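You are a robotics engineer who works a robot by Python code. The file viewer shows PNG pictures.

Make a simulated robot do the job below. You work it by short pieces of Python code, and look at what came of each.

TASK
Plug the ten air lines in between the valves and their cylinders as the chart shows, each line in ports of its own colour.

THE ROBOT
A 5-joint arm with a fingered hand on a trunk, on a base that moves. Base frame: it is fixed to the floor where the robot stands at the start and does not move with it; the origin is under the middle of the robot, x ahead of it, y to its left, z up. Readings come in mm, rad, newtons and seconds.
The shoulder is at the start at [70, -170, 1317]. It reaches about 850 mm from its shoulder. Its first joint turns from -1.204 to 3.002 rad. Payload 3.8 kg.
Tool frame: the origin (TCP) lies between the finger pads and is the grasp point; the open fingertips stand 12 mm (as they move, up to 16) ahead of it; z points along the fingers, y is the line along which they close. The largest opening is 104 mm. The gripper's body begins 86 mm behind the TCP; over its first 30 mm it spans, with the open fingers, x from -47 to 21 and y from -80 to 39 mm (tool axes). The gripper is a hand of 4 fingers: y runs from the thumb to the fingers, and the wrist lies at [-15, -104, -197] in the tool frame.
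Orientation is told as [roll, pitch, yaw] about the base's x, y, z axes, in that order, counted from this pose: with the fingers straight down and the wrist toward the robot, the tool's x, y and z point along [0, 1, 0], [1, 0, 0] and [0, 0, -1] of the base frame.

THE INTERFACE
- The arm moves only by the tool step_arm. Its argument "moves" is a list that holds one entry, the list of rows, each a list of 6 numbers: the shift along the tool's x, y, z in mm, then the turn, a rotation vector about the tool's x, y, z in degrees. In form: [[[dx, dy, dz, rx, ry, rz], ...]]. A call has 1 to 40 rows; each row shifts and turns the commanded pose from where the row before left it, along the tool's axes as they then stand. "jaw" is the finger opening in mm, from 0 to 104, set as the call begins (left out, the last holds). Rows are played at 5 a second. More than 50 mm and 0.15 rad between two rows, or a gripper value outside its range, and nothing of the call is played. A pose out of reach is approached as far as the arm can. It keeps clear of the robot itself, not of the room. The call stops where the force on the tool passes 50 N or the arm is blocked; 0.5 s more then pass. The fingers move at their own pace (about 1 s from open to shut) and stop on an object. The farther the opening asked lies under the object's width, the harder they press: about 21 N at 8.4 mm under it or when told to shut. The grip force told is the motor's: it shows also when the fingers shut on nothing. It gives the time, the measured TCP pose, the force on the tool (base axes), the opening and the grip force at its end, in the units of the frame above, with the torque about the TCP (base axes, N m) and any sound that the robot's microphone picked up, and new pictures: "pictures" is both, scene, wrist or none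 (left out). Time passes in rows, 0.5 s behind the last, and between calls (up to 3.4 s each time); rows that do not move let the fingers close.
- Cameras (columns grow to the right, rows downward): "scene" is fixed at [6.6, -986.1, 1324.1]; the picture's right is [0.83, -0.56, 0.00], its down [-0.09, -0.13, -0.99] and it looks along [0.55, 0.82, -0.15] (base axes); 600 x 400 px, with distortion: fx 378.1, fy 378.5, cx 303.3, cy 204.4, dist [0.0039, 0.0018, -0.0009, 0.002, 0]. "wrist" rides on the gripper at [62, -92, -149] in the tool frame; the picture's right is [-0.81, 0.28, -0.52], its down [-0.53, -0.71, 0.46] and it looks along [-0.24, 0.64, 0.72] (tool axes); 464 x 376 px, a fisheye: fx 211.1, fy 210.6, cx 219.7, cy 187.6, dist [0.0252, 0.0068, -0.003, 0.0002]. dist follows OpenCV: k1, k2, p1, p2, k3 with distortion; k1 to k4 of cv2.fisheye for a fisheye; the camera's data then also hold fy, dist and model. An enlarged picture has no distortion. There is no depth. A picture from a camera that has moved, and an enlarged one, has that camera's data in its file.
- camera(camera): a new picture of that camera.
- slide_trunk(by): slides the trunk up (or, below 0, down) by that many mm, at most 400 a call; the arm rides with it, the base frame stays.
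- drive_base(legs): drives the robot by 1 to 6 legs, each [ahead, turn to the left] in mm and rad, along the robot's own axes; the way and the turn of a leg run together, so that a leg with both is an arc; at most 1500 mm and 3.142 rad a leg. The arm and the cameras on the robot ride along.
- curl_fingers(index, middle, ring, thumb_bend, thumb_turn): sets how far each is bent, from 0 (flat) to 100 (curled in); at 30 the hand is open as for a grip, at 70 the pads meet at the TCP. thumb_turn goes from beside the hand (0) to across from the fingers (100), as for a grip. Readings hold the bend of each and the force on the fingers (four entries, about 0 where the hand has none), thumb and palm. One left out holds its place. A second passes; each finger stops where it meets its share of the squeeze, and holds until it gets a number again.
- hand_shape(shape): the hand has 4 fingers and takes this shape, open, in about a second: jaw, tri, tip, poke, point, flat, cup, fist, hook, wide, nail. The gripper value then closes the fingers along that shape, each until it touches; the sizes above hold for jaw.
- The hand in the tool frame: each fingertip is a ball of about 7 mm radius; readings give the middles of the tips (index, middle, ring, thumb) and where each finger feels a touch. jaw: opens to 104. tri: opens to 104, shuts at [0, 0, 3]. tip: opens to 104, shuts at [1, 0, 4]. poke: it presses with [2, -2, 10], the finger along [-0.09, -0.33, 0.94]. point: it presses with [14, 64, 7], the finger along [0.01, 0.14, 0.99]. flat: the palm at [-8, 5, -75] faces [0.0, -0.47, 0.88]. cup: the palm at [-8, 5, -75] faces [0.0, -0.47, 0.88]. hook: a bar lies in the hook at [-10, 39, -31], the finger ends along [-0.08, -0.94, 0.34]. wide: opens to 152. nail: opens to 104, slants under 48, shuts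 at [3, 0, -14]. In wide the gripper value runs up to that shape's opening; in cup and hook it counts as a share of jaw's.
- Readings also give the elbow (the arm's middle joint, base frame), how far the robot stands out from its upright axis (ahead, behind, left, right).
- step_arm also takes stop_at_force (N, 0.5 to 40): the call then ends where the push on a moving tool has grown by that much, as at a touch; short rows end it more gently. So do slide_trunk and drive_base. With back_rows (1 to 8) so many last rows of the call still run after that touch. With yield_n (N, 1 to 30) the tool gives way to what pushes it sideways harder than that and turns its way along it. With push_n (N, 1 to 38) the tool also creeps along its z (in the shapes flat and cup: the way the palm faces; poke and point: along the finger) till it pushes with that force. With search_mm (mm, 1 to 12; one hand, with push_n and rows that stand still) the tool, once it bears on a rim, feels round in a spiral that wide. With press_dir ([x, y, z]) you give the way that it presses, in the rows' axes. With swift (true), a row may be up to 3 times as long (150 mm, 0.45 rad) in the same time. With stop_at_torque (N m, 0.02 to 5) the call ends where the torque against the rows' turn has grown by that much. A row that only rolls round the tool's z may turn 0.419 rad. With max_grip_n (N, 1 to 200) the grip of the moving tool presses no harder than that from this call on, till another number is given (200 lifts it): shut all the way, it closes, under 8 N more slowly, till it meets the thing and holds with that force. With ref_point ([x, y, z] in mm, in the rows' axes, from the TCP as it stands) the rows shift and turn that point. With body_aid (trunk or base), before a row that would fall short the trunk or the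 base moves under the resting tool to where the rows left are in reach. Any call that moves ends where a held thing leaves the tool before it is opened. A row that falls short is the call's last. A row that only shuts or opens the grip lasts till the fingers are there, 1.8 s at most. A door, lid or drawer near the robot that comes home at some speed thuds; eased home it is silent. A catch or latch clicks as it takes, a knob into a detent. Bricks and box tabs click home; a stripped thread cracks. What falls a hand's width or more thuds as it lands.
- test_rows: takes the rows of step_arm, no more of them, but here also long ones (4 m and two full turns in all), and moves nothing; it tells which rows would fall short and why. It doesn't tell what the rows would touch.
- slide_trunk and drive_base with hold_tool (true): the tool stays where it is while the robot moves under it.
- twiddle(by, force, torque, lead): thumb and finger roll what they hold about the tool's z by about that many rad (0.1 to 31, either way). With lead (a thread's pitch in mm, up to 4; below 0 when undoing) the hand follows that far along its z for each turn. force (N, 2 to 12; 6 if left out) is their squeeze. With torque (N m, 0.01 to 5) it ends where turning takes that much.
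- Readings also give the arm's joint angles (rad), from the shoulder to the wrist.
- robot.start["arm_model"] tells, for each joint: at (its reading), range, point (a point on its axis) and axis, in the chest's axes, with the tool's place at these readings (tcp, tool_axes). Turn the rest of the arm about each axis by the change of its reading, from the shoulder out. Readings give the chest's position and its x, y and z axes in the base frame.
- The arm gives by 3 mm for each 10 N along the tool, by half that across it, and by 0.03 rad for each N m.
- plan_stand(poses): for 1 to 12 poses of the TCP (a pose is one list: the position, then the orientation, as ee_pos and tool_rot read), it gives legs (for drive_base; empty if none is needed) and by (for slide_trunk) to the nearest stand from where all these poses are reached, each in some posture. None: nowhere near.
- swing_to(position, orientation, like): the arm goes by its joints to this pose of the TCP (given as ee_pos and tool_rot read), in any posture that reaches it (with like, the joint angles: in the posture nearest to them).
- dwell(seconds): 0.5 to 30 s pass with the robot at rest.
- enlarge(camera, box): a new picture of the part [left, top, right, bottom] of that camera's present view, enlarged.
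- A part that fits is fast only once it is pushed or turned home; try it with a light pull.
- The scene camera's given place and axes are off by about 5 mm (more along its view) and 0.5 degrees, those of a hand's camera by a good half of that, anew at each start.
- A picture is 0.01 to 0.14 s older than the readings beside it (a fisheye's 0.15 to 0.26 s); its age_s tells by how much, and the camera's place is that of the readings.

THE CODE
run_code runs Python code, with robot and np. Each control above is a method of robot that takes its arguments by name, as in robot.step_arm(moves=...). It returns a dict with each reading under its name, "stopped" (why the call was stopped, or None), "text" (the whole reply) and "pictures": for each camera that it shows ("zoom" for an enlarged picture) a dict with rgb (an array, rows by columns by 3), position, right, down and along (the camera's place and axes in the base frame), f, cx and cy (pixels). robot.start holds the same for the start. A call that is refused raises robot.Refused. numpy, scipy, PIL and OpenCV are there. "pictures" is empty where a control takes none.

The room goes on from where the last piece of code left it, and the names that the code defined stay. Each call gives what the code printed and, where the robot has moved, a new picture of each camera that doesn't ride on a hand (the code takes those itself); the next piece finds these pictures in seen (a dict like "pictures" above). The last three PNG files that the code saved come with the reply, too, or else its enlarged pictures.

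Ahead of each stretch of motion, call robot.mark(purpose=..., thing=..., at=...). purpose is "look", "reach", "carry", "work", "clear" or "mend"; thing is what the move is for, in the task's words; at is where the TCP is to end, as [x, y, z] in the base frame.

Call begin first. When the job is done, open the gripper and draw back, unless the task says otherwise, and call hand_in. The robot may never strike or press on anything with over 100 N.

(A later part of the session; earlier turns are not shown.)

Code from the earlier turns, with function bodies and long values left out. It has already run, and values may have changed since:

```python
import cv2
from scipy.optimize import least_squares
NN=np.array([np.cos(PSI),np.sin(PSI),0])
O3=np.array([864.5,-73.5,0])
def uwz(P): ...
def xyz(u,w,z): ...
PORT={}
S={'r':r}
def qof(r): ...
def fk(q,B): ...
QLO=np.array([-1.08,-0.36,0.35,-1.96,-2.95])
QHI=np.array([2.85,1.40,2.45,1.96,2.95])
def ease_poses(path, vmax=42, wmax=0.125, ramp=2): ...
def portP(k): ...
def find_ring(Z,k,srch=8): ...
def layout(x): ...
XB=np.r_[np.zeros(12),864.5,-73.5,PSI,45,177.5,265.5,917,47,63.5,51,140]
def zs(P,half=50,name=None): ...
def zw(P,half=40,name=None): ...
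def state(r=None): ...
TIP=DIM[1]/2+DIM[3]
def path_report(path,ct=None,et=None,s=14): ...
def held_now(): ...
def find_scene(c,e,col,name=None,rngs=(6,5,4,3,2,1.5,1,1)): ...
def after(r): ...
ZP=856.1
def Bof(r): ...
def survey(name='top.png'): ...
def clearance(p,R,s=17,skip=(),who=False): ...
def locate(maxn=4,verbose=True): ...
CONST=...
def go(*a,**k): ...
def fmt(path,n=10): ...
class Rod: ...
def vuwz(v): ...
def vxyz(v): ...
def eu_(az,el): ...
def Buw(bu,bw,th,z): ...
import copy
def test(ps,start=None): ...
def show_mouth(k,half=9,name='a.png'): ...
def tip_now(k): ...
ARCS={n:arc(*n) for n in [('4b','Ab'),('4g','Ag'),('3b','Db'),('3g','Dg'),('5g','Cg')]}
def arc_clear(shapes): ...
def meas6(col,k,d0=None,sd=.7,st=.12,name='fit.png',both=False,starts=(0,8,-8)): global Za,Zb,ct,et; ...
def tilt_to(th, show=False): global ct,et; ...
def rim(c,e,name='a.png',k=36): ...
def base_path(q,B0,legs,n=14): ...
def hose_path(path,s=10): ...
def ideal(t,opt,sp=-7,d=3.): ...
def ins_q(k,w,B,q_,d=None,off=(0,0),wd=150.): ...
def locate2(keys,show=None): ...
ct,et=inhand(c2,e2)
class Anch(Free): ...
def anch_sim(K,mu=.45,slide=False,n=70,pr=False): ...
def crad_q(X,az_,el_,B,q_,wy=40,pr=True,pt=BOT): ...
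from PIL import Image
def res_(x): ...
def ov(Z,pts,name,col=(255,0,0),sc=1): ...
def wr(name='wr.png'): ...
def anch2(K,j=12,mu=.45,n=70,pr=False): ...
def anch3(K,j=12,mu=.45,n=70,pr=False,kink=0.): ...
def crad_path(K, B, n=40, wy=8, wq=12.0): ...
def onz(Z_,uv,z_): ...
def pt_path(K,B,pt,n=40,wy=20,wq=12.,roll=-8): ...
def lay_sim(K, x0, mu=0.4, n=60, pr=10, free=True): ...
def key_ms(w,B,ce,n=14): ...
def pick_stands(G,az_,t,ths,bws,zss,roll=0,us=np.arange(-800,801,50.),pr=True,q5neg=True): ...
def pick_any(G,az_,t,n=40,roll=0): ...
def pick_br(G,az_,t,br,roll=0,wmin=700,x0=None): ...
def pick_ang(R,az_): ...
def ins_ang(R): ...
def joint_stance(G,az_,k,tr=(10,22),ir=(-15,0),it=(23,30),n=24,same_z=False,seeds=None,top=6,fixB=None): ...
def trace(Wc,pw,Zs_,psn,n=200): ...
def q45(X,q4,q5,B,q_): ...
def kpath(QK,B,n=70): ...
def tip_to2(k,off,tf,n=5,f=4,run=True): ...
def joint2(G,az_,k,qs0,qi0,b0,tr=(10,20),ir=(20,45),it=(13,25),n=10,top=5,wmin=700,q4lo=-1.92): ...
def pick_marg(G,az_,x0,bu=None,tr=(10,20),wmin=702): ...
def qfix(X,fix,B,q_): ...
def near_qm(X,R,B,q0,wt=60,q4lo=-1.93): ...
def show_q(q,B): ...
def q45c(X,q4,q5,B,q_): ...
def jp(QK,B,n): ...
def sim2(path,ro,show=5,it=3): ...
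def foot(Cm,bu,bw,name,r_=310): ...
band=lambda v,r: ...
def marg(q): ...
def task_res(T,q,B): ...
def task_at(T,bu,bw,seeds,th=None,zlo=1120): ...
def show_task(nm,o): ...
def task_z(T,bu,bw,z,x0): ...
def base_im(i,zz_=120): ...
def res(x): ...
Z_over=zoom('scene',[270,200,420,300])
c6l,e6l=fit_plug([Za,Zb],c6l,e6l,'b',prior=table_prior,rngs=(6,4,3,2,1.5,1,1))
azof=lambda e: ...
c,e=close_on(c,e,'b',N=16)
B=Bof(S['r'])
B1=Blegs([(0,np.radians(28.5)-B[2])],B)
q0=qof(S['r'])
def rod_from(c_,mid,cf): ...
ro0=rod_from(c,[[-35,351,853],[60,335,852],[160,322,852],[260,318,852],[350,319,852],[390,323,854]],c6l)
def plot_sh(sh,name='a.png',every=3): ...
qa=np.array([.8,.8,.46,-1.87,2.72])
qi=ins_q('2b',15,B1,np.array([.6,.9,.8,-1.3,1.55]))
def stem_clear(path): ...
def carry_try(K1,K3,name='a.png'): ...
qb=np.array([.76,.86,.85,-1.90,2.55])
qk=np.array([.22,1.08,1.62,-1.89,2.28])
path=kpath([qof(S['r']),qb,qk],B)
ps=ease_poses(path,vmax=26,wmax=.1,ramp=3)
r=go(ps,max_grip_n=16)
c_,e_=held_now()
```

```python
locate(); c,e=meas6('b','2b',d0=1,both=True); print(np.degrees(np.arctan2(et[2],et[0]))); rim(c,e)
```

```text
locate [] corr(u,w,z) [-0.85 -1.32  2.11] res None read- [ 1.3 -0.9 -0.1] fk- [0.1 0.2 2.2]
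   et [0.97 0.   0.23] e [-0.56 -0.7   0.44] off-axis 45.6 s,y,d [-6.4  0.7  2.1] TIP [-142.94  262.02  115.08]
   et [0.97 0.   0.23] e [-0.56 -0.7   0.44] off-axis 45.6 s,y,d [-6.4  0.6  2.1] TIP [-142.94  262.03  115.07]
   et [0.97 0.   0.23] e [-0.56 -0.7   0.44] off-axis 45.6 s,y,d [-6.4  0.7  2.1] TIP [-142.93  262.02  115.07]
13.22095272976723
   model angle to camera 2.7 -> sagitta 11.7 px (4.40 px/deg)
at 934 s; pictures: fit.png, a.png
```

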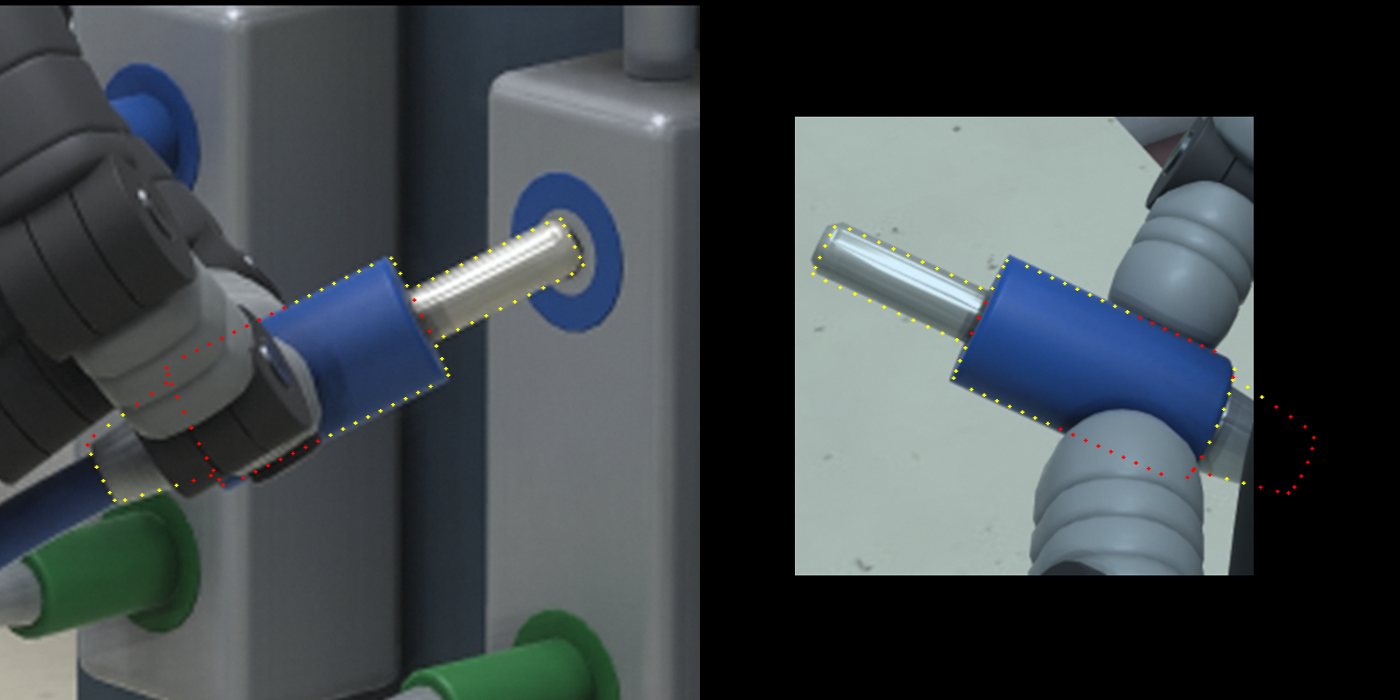

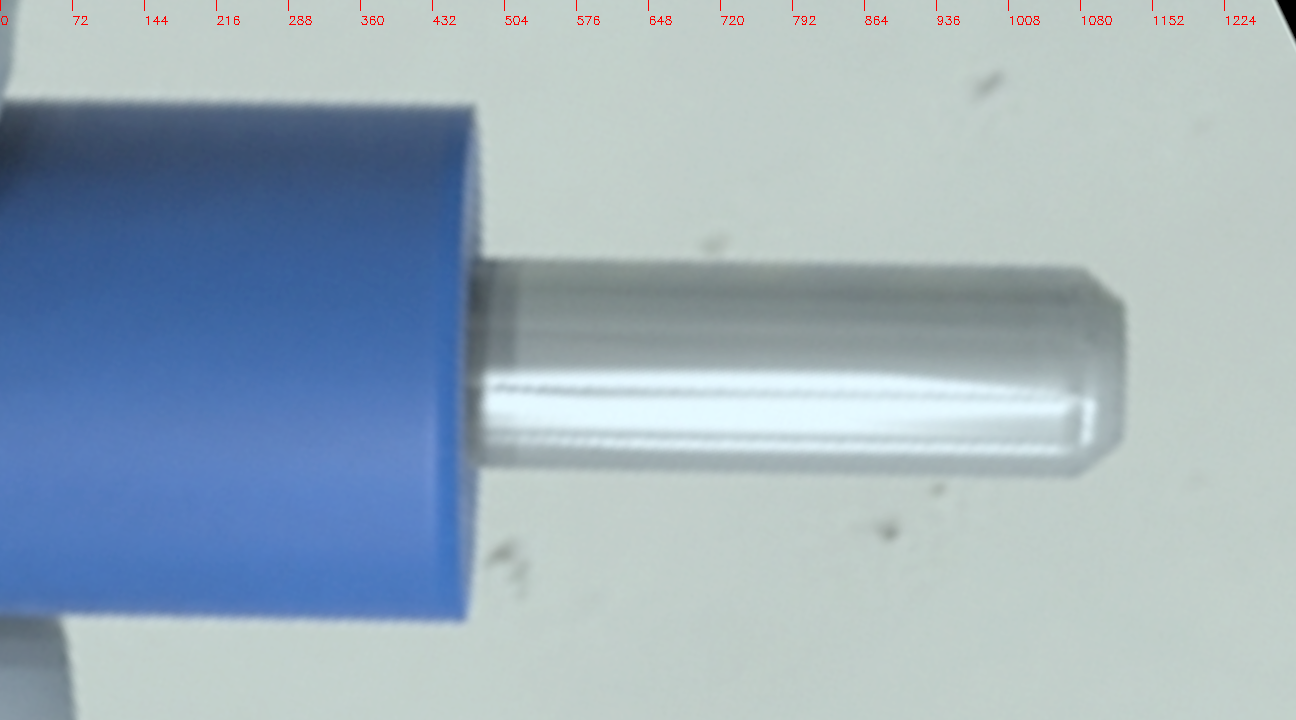

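```python
B=Bof(S['r']); bu,bw=uwz(np.r_[B[:2],0])[:2]
def ins_t(k,w,B_,t,q_,off=(0,0)):
    # posture with hand tilt t whose pinch lies on the port's axis, tip at w
    c_,e_=ideal(t,1,sp=-6.5,d=1.5); X=xyz(PORT[k][0]+off[0],w,PORT[k][1]+off[1]); tp=c_+e_*TIP
    def res(q): p_,R_=fk(q,B_); return np.r_[p_+R_@tp-X,150*(R_@e_-NN),.5*(q-q_)]
    return least_squares(res,q_,bounds=(QLO+.02,QHI-.04)).x
for th in (26.5,28,29.5):
    B_=Buw(bu,bw,th,B[3])
    for t in (13,17):
        out=[]
        for w_ in (15,0,-18): q_=ins_t('2b',w_,B_,t,qi); p_,R_=fk(q_,B_); out.append((int(ins_ang(R_)[2]),np.round(clearance(p_,R_,9,skip=('2b',)))[[0,2]].astype(int).tolist()))
        print(th,t,out,np.round(q_,2))
B1=Buw(bu,bw,27.5,B[3]); pb=base_path(qof(S['r']),B,[(0,B1[2]-B[2])],12)[0]; hose_path(pb,9); stem_clear(pb); path_report(pb,ct,et,9)
```

```text
26.5 13 [(-7, [22, 15]), (-2, [24, 6]), (6, [10, -1])] [ 1.01  0.87  0.4  -1.19  1.31]
26.5 17 [(-9, [26, 15]), (-6, [22, 6]), (0, [11, 3])] [ 0.77  0.88  0.7  -1.25  1.46]
28 13 [(-9, [17, 15]), (-5, [19, 6]), (3, [8, 1])] [ 0.92  0.9   0.49 -1.22  1.35]
28 17 [(-11, [23, 16]), (-8, [18, 7]), (-3, [11, 5])] [ 0.71  0.91  0.74 -1.25  1.5 ]
29.5 13 [(-12, [13, 16]), (-8, [13, 7]), (0, [8, 3])] [ 0.8   0.92  0.6  -1.25  1.41]
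29.5 17 [(-14, [20, 16]), (-11, [14, 8]), (-6, [11, 5])] [ 0.64  0.94  0.78 -1.26  1.54]
   hand-hose {}
   plug-hose {}
[[-97, 262, 1069], [-83, 243, 1069], [-69, 225, 1069], [-54, 207, 1069], [-38, 189, 1069], [-22, 172, 1069], [-6, 155, 1069], [11, 139, 1069], [29, 123, 1069], [46, 108, 1069], [65, 93, 1069], [83, 79, 1069]]
min clr wall 95 table 195 plugs 99 tip w min 79 z min 1069
at 934 s; pictures: none, as the robot has not moved
```

```python
r=after(robot.drive_base(legs=[[0,float(np.radians(28.2)-B[2])]])); print(r['stopped']); state(); locate(); B=Bof(S['r']); print(uwz(np.r_[B[:2],0]),np.degrees(B[2])); Zs=survey('top.png'); c,e=meas6('b','2b',d0=1.5,starts=(0,)); print(np.degrees(np.arctan2(et[2],et[0])))
```

```text
t 935.8 stop: None uwz [ 101.84   99.91 1040.23] F(u,w,z) [-0.91 -0.   -0.1 ] w 9.4 gf 7.2 q [ 0.22  1.08  1.62 -1.89  2.28] zs 1258.0 {}
   B [73.242, 416.187, 0.499, 1255.505]
None
   tips [3.0, 10.6, -13.8] [3.3, -12.5, -15.6] ff [5.6, 0.0, 0.0, 0.0, 5.7, 0.0] bend [74.0, 100.0, 100.0, 50.0, 100.0] touch [[3.0, 5.4, -14.2], None, None, [1.9, -8.9, -13.7]] T [0.02, 0.04, 0.01]
   locate ['Sb', 'Bb', '1b', '2b'] corr(u,w,z) [-0.02 -1.83 -0.31] res 0.08 read- [1.9 1.5 1.5] fk- [1.4 0.2 2.9]
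[566.4 735.9   0. ] 28.60771598753065
   et [ 0.97 -0.01  0.24] e [-0.29 -0.85  0.43] off-axis 31.2 s,y,d [-6.7  0.4  1.5] TIP [ 49.97  70.8  113.95]
13.867912050794255
at 936 s; pictures: scene, top.png, fit.png
```

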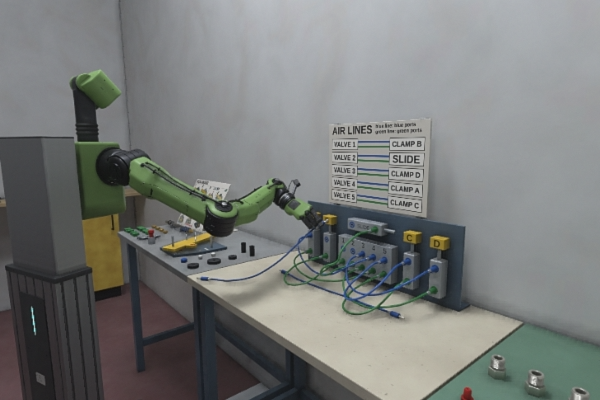

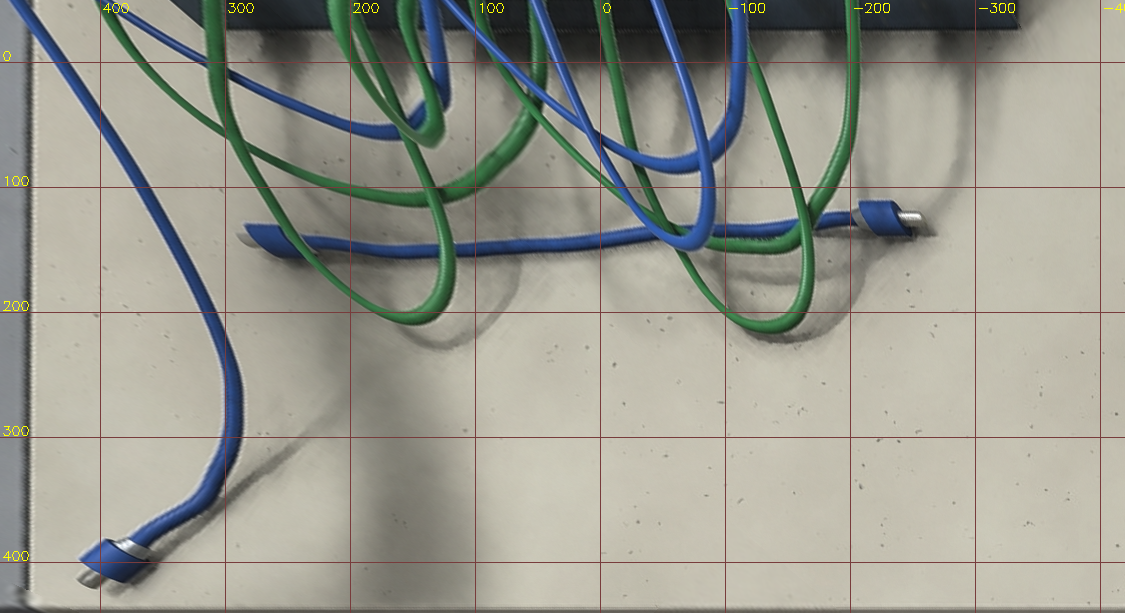

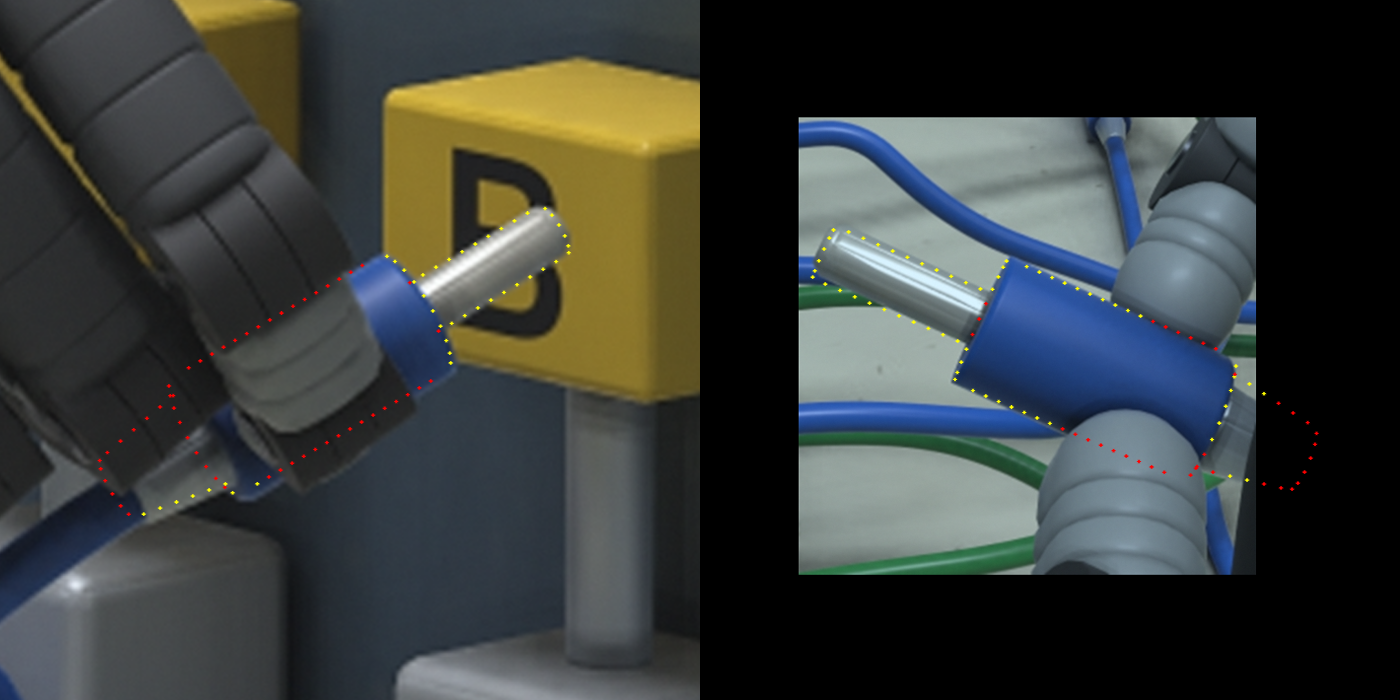

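```python
cf,ef_,_=find_scene(xyz(388,400,ZP),vxyz(eu_(42,0)),'b','a.png'); print(uwz(cf),azof(ef_))
q0=qof(S['r']); qi=ins_t('2b',15,B,16,np.array([.4,.97,1.07,-1.36,1.69])); show_q(qi,B)
for X,q4_,q5_ in (((66,84,1005),-1.62,1.95),((66,84,1005),-1.66,1.9),((62,78,1000),-1.6,1.88)):
    qm=q45c(X,q4_,q5_,B,(q0+qi)/2); show_q(qm,B)
path=kpath([q0,qm,qi],B,40); print([int(np.linalg.norm(p+R@ct-cf)) for p,R in path[::3]]); hose_path(path,9); stem_clear(path); path_report(path,ct,et,9)
ro1=rod_from(c,[[112,125,1042],[140,185,990],[200,260,910],[290,330,862],[360,380,853]],cf)
for _ in range(3): ro1.step(uwz(c),vuwz(e),it=22)
print(ro1.far()); ro,sh=sim2(path,ro1,show=8); print([np.round(x[-2,:2]).astype(int).tolist() for x in sh[::4]],ro.far())
```

```text
fit c [428.18 270.33 856.05] uwz [382.59 400.8  856.05] e(u,w,z) [0.801, 0.599, -0.011] n [78] med 0.05 sd [0.29 0.86 0.31 0.65 0.28]
[382.59 400.8  856.05] 36.79628526801398
    [ 47.  45. 955.] az,el [-89.   2.] roll 12 [ 0.42  0.97  1.05 -1.38  1.64]
    [  66.   84. 1005.] az,el [-92.  10.] roll 21 [ 0.14  1.1   1.45 -1.62  1.95]
    [  66.   84. 1005.] az,el [-95.   8.] roll 19 [ 0.21  1.07  1.41 -1.66  1.9 ]
    [  62.   78. 1000.] az,el [-92.   8.] roll 19 [ 0.2   1.07  1.39 -1.6   1.88]
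[456, 458, 461, 464, 467, 470, 474, 477, 481, 485, 489, 493, 496, 499]
   hand-hose {'3bDb': (13, 1, 54, 38)}
   plug-hose {}
[[96, 71, 1067], [92, 62, 1053], [85, 55, 1038], [75, 50, 1023], [63, 48, 1007], [51, 45, 991], [45, 37, 978], [44, 25, 966]]
min clr wall 20 table 97 plugs 16 tip w min 14 z min 956
([382, 401, 856], 39)
   [105, 97, 1054] az,el -109 25 M(y,z) [-10, 16] mid [207, 251, 905]
   [99, 90, 1042] az,el -103 20 M(y,z) [-14, 16] mid [199, 252, 904]
   [90, 84, 1030] az,el -98 16 M(y,z) [-18, 16] mid [188, 252, 900]
   [78, 80, 1017] az,el -95 12 M(y,z) [-20, 17] mid [175, 252, 895]
   [64, 78, 1002] az,el -92 8 M(y,z) [-23, 17] mid [161, 254, 890]
   [52, 76, 988] az,el -90 4 M(y,z) [-24, 17] mid [150, 254, 886]
   [45, 68, 976] az,el -89 2 M(y,z) [-24, 18] mid [142, 250, 881]
   [44, 56, 965] az,el -89 2 M(y,z) [-22, 18] mid [139, 244, 877]
   [47, 45, 955] az,el -89 1 M(y,z) [-17, 10] mid [138, 242, 880]
[[382, 400], [379, 398], [375, 395], [369, 391], [362, 387], [356, 383], [350, 380], [345, 377], [340, 375], [337, 374]] ([335, 373, 856], 30)
at 936 s; pictures: a.png
```

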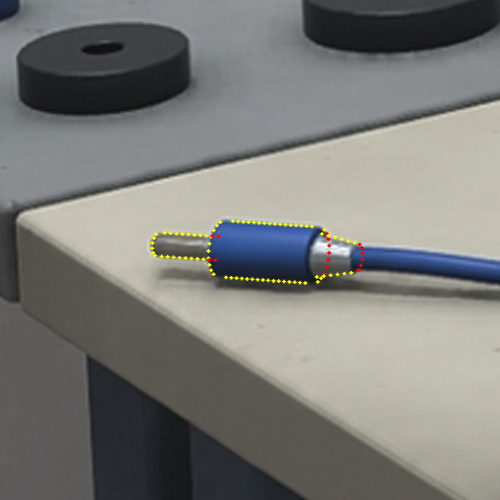

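```python
Bp=Buw(567,735.8,9.36,B[3]); qpick=np.array([.78,.77,.41,-1.84,2.75])
pA=jp([qpick,qb,qk],Bp,20); pB=base_path(qk,Bp,[(0,B[2]-Bp[2])],12)[0]
def run_(path,ro,it=2):
    ro=copy.deepcopy(ro); sh=[]
    for p,R in path:
        c_,e_=uwz(p+R@ct),vuwz(R@et); c0,e0=ro.x[0].copy(),(ro.x[0]-ro.x[1])/24
        for f in np.r_[np.linspace(0,1,it+1)[1:],1]: ee=e0+(e_-e0)*f; ro.step(c0+(c_-c0)*f,ee/np.linalg.norm(ee),it=20)
        sh.append(ro.x.copy())
    return ro,sh
CAL={}
for EI_,mu_ in ((2.4e6,.4),(2.4e6,.2),(2.4e6,.1),(4e6,.2),(4e6,.3),(6e6,.3)):
    r0=Rod(ro0.x[:-1],EI=EI_,mu=mu_); r1,_=run_(pA,r0); r2,_=run_(pB,r1); r3,sh=run_(path[::2]+[path[-1]],r2); CAL[EI_,mu_]=r2
    r4,_=run_([fk(ins_t('2b',w_,B,16,qi),B) for w_ in (5,-5,-18)],r3); print(EI_,mu_,r1.far(),r2.far(),'->',r3.far(),r4.far())
```

```text
2400000.0 0.4 ([308, 321, 856], -10) ([322, 334, 856], -8) -> ([331, 352, 856], 17) ([327, 350, 856], 31)
2400000.0 0.2 ([303, 321, 856], -11) ([380, 376, 856], 24) -> ([339, 363, 856], 27) ([322, 356, 856], 32)
2400000.0 0.1 ([300, 323, 856], -13) ([378, 392, 856], 33) -> ([321, 381, 856], 30) ([296, 377, 856], 36)
4000000.0 0.2 ([309, 324, 856], -14) ([392, 379, 856], 28) -> ([331, 371, 856], 27) ([311, 367, 856], 33)
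4000000.0 0.3 ([311, 324, 856], -14) ([388, 372, 856], 22) -> ([340, 362, 856], 26) ([322, 356, 856], 31)
6000000.0 0.3 ([315, 328, 856], -14) ([401, 377, 856], 25) -> ([335, 372, 856], 27) ([312, 367, 857], 32)
at 936 s; pictures: none, as the robot has not moved
```

```python
ps=ease_poses(path,vmax=16,wmax=.07,ramp=2); print(len(ps),test(ps))
r=go(ps); state(); print(r['stopped']); locate(); c,e=meas6('b','2b',d0=1.5,starts=(0,)); rim(c,e); Zs=survey('top.png')
```

```text
13 every row is in reach
fingertips at the last pose, as now bent (base frame): [[815.0, -35.0, 959.0], [790.0, -17.0, 995.0], [771.0, -15.0, 997.0], [812.0, -12.0, 955.0]]
t 939.8 stop: None uwz [ 44.23  51.83 942.71] F(u,w,z) [1.1  0.88 0.  ] w 8.8 gf 6.9 q [ 0.43  0.97  1.05 -1.39  1.64] zs 1258.0 {}
   err(u,w,z) [1.21 1.03 1.29] deg [ 0.03 -0.1   0.02] 13 rows
   tips [3.0, 10.6, -13.8] [2.5, -13.7, -15.0] ff [6.1, 0.0, 0.1, 0.0, 6.1, 0.0] bend [74.0, 100.0, 100.0, 50.0, 100.0] touch [[2.7, 6.4, -13.9], None, None, [2.1, -8.0, -13.6]] T [-0.01, -0.03, -0.01]
None
Traceback (most recent call last):
  File "code671", line 2, in <module>
    r=go(ps); state(); print(r['stopped']); locate(); c,e=meas6('b','2b',d0=1.5,starts=(0,)); rim(c,e); Zs=survey('top.png')
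                                            ~~~~~~^^
  File "code66", line 14, in locate
    r=S['r']; r.pop('corr',None); Wc=wcam(); o,M=camc(Wc); C,rad=hand_dense(r); cand=[]
                                                 ~~~~^^^^
  File "code50", line 8, in camc
    o,M=camraw(Z); c=(cal or CAL)[ctype(Z)]; o,M=o+M@c[:3],M@Rot.from_rotvec(c[3:]).as_matrix()
                     ~~~~~~~~~~~~^^^^^^^^^^
KeyError: 'wrist'
at 940 s; pictures: scene
```

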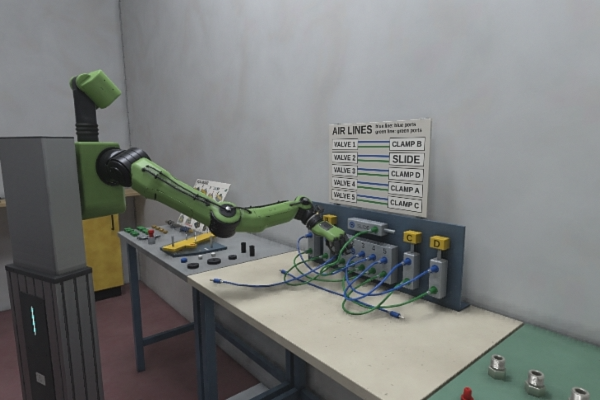

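```python
SIMCAL=CAL
import linecache,re,gc
hits=[]
for i in range(0,700):
    L=linecache.getlines(f'code{i}')
    for j,l in enumerate(L):
        if re.search(r'\bCAL\b',l): hits.append((i,j+1,l.strip()[:330]))
for h in hits: print(h)
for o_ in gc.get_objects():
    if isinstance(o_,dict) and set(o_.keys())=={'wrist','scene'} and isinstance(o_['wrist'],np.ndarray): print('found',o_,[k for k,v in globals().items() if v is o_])
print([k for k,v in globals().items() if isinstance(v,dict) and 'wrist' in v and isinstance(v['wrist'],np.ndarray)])
print(CONST.keys())
```

```text
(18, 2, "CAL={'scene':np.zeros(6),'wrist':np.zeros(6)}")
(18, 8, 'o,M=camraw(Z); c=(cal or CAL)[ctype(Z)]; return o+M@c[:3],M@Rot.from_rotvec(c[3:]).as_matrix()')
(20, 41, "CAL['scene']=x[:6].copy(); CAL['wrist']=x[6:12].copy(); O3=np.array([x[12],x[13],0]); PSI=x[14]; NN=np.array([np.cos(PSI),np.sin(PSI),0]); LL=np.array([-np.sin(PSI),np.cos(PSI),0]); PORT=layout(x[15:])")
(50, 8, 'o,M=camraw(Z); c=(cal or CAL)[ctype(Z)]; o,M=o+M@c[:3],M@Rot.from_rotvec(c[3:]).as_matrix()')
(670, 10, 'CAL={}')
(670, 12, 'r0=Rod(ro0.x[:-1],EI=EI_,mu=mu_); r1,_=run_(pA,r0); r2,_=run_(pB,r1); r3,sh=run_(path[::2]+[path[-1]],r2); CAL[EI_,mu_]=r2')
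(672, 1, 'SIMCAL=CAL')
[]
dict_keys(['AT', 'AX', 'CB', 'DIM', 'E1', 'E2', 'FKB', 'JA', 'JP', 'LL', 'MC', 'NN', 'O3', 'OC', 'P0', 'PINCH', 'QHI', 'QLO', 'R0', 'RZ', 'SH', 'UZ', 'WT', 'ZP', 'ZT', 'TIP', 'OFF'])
at 940 s; pictures: none, as the robot has not moved
```

```python
print(len(XB),XB,O3); assert np.allclose(XB[12:14],O3[:2]) and np.allclose(layout(XB[15:])['Sb'],PORT['Sb'])
CAL={'scene':XB[:6].copy(),'wrist':XB[6:12].copy()}; CAL_SAVE=copy.deepcopy(CAL); CONST['XB']=XB.copy()
Z=zs(portP('Bb'),40); print([ (k,find_ring(Z,k,8)[:2] if find_ring(Z,k,8) else None) for k in ('Bb',)]); print([(k,find_ring(Z_over,k,8)[:2]) for k in ('Bb','Sb','2b')])
locate(); c,e=meas6('b','2b',d0=1.5,starts=(0,)); rim(c,e); Zs=survey('top.png')
```

```text
23 [  2.76   0.73  -2.46  -0.    -0.     0.01  -1.44   2.48  -3.53  -0.     0.    -0.   868.35 -66.2    0.11  45.96 179.76 269.69 906.44  47.08  64.06  51.95 141.1 ] [868.35 -66.2    0.  ]
[('Bb', (0.24113024771213531, array([ 0.55, -5.72])))]
[('Bb', (0.9535714983940125, array([0.12, 0.08]))), ('Sb', (0.9573468565940857, array([-0. ,  0.1]))), ('2b', (0.9149219393730164, array([0.16, 0.18])))]
   locate ['Sb', 'Bb', '1b'] corr(u,w,z) [-1.17 -1.22  0.43] res 0.07 read- [0.9 1.2 1.1] fk- [1.7 0.9 3. ]
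   et [1.   0.   0.08] e [ 0.04 -0.98  0.19] off-axis 11.4 s,y,d [-7.2  0.1  1.9] TIP [ 2.67 14.44  9.14]
   model angle to camera 9.6 -> sagitta 42.1 px (4.40 px/deg)
at 943 s; pictures: fit.png, a.png, top.png
```

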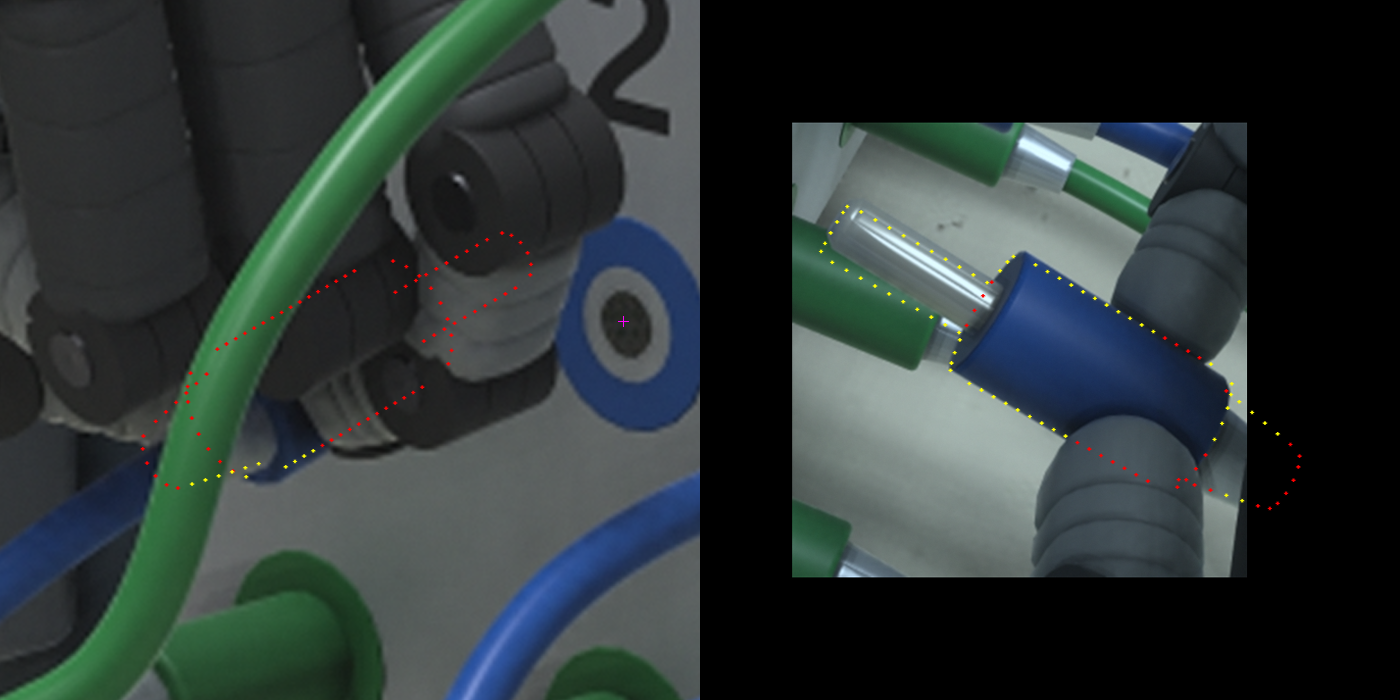

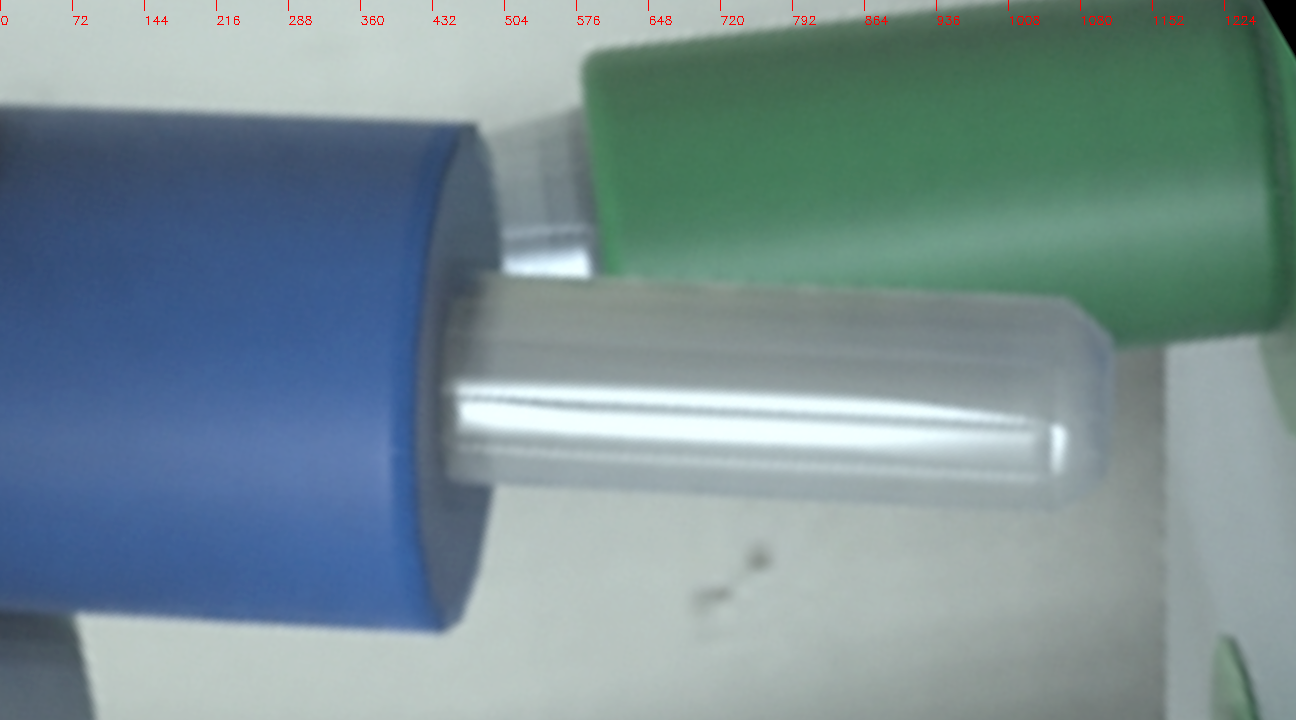

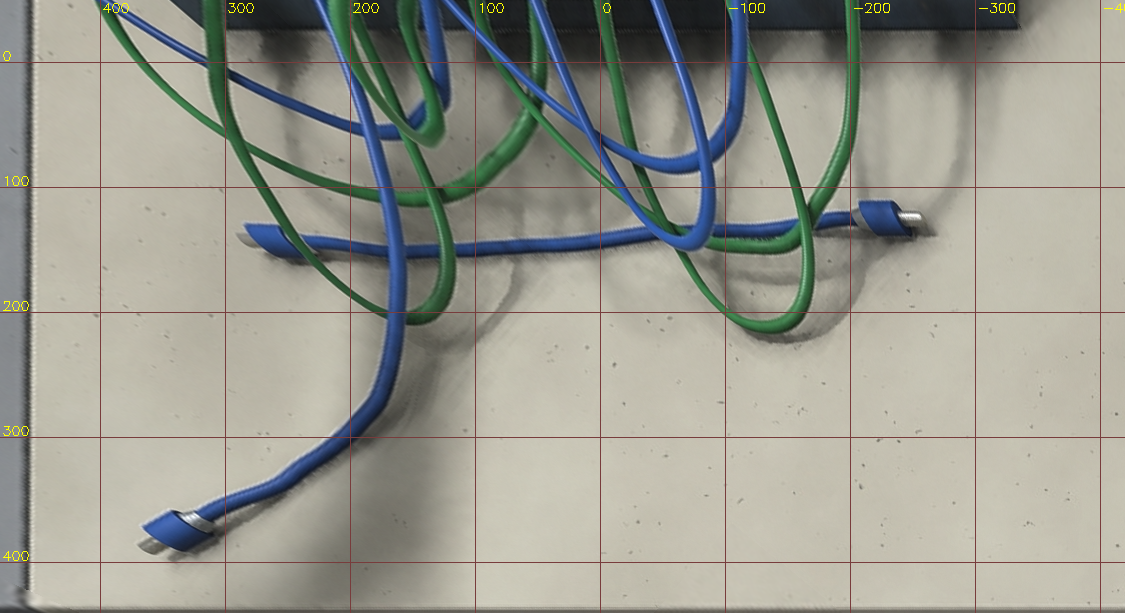

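```python
tilt_to(9.8); print(tip_now('2b'),et)
for tf in (7,9,11,13): tip_to2('2b',(0,4.5,0),tf,run=False)
```

```text
(array([ 2.76, 14.46,  9.22]), array([ 0.04, -0.98,  0.2 ])) [1.   0.   0.08]
   clr [16. 98.  5.] q [ 0.8   0.92  0.64 -1.36  1.34] angles [ 0.  7. -0.]
   clr [16. 99.  6.] q [ 0.71  0.92  0.74 -1.37  1.41] angles [ 0.  9. -3.]
   clr [13. 97.  6.] q [ 0.64  0.93  0.82 -1.36  1.47] angles [ 0. 11. -6.]
   clr [11. 94.  6.] q [ 0.58  0.93  0.87 -1.35  1.52] angles [ 0. 13. -7.]
at 943 s; pictures: none, as the robot has not moved
```

```python
r=tip_to2('2b',(0,4.5,0),9); print(r['stopped']); c,e=meas6('b','2b',d0=1.7,starts=(0,)); rim(c,e); show_mouth('2b',name='b.png'); None
```

```text
clr [16. 99.  6.] q [ 0.71  0.92  0.74 -1.37  1.41] angles [ 0.  9. -3.]
t 944.0 stop: None uwz [ 45.82  43.38 935.95] F(u,w,z) [-0.07 -0.6   0.6 ] w 8.7 gf 7.5 q [ 0.69  0.92  0.76 -1.37  1.42] zs 1258.0 {}
   err(u,w,z) [ 2.26  0.46 -1.96] deg [-0.25 -0.22 -0.1 ] 5 rows
   tips [2.4, 9.8, -14.1] [2.5, -13.7, -15.0] ff [6.0, 0.0, 0.1, 0.0, 6.0, 0.1] bend [74.0, 100.0, 100.0, 50.0, 100.0] touch [[3.1, 5.7, -13.1], None, None, [3.1, -8.0, -13.3]] T [-0.01, -0.02, 0.01]
   locate [] corr(u,w,z) [-0.6  -1.62  1.9 ] res None read- [ 1.2  0.5 -0. ] fk- [ 0.5 -0.9  1.9]
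None
   et [1.   0.04 0.03] e [-0.03 -0.99  0.13] off-axis 7.8 s,y,d [-7.7  0.   1.8] TIP [0.68 3.42 2.12]
   model angle to camera 10.6 -> sagitta 46.5 px (4.40 px/deg)
at 944 s; pictures: scene, fit.png, a.png, b.png
```

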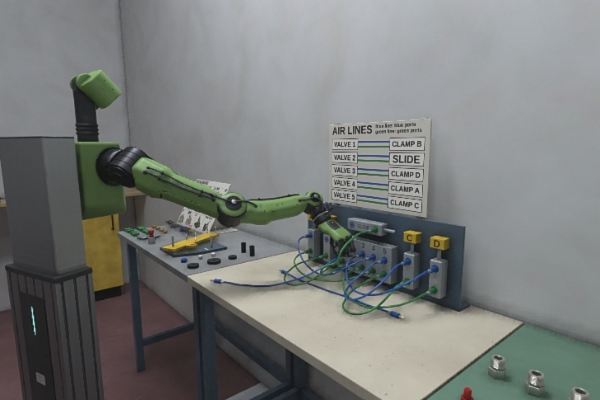

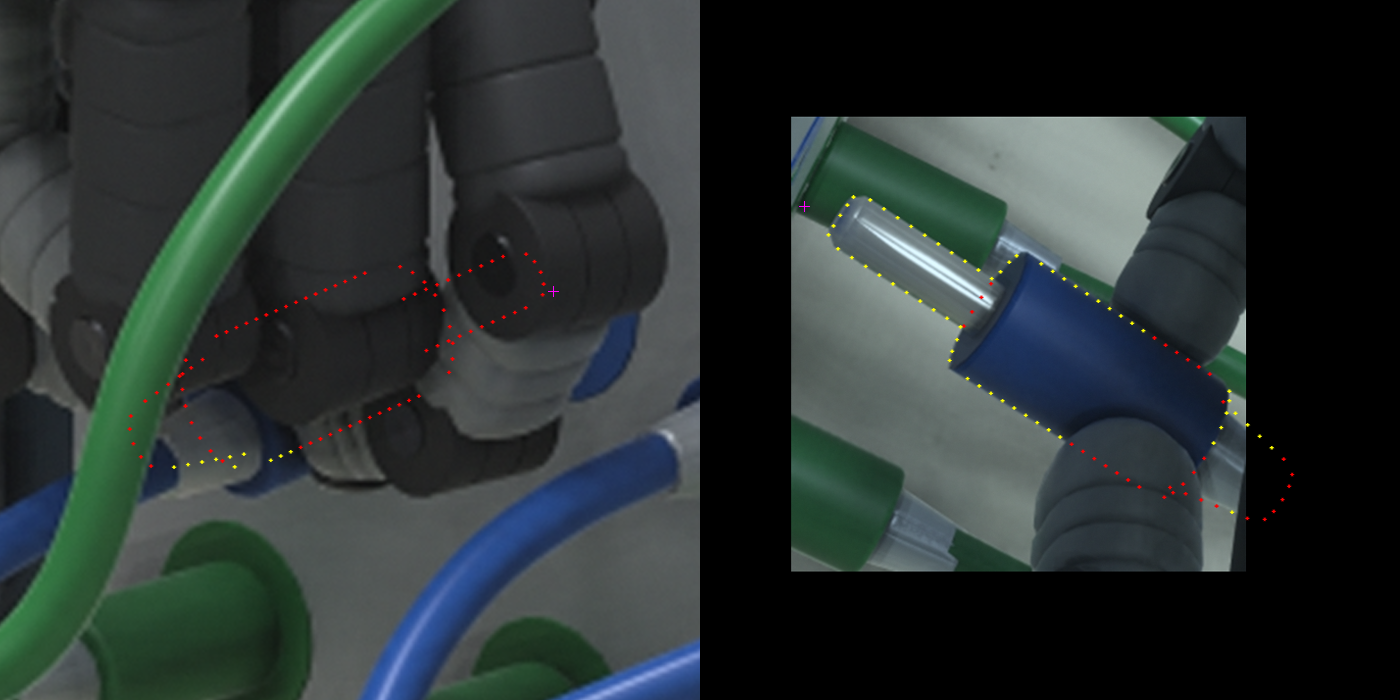

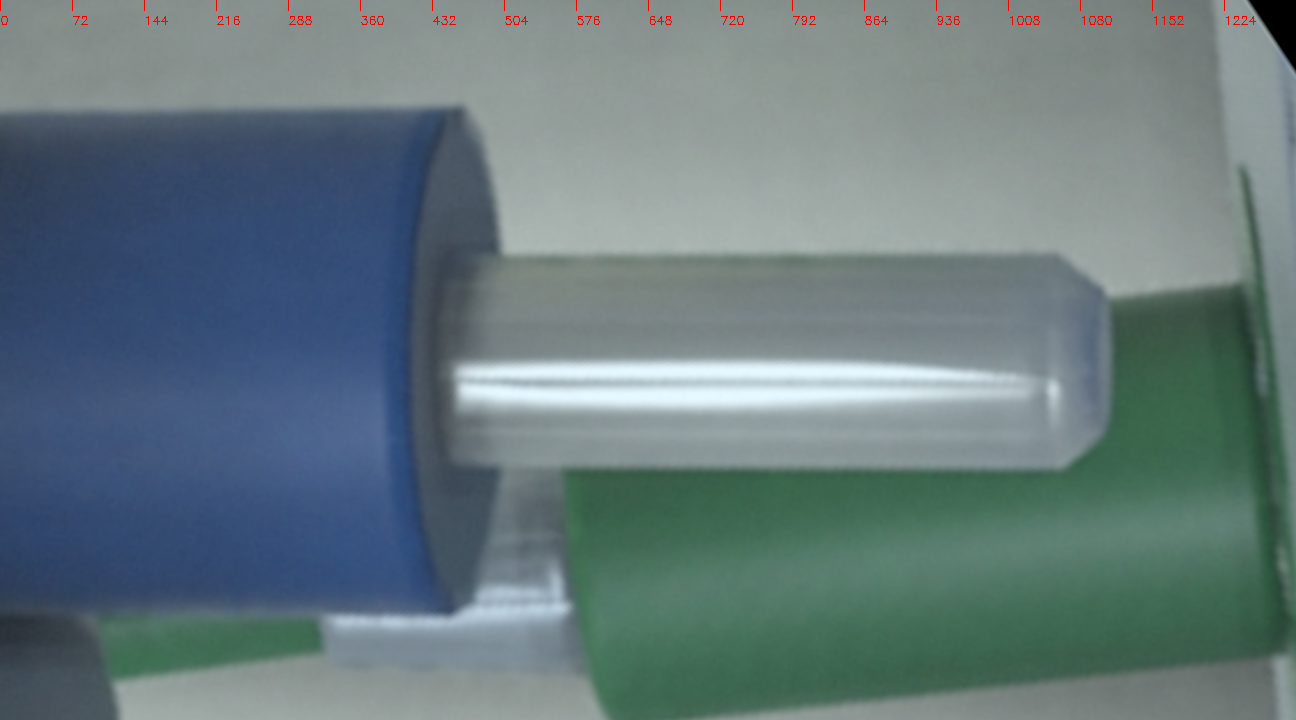

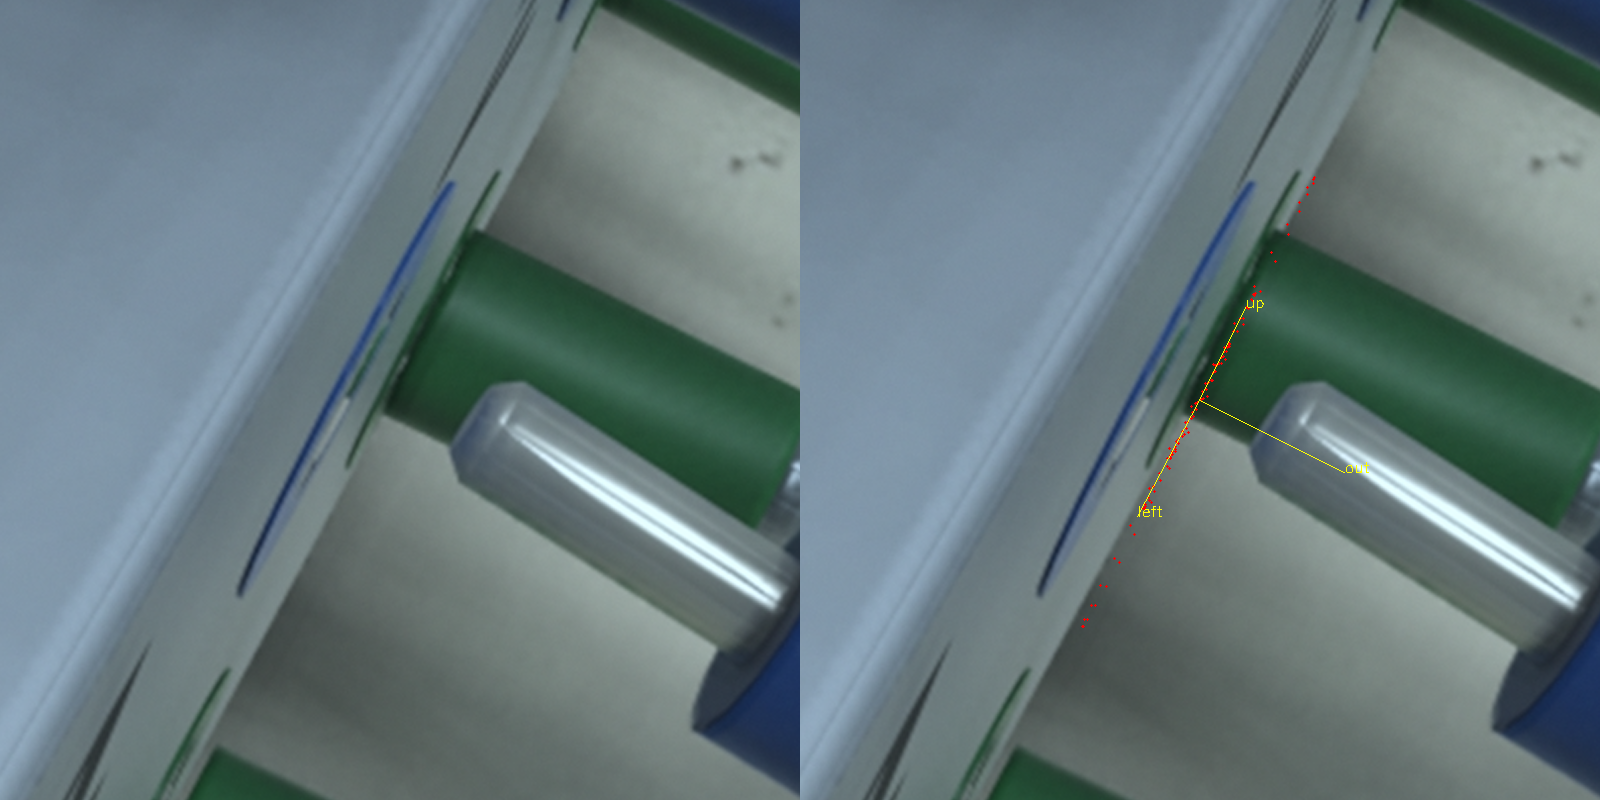

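```python
wr(); locate2(['Bg','1g','3g','Ab','Ag'],show='b.png'); c,e=meas6('b','2b',d0=1.7,starts=(0,)); show_mouth('2b',name='a.png'); None
```

```text
locate2 ['Bg', '1g', '3g', 'Ab', 'Ag'] corr(u,w,z) [-2.09  0.29  2.09] res [1.34 0.49 0.27 0.22 0.61]
   et [1.   0.04 0.03] e [-0.03 -0.99  0.13] off-axis 7.8 s,y,d [-7.7  0.1  1.9] TIP [-0.7   5.65  2.33]
at 944 s; pictures: b.png, fit.png, a.png
```

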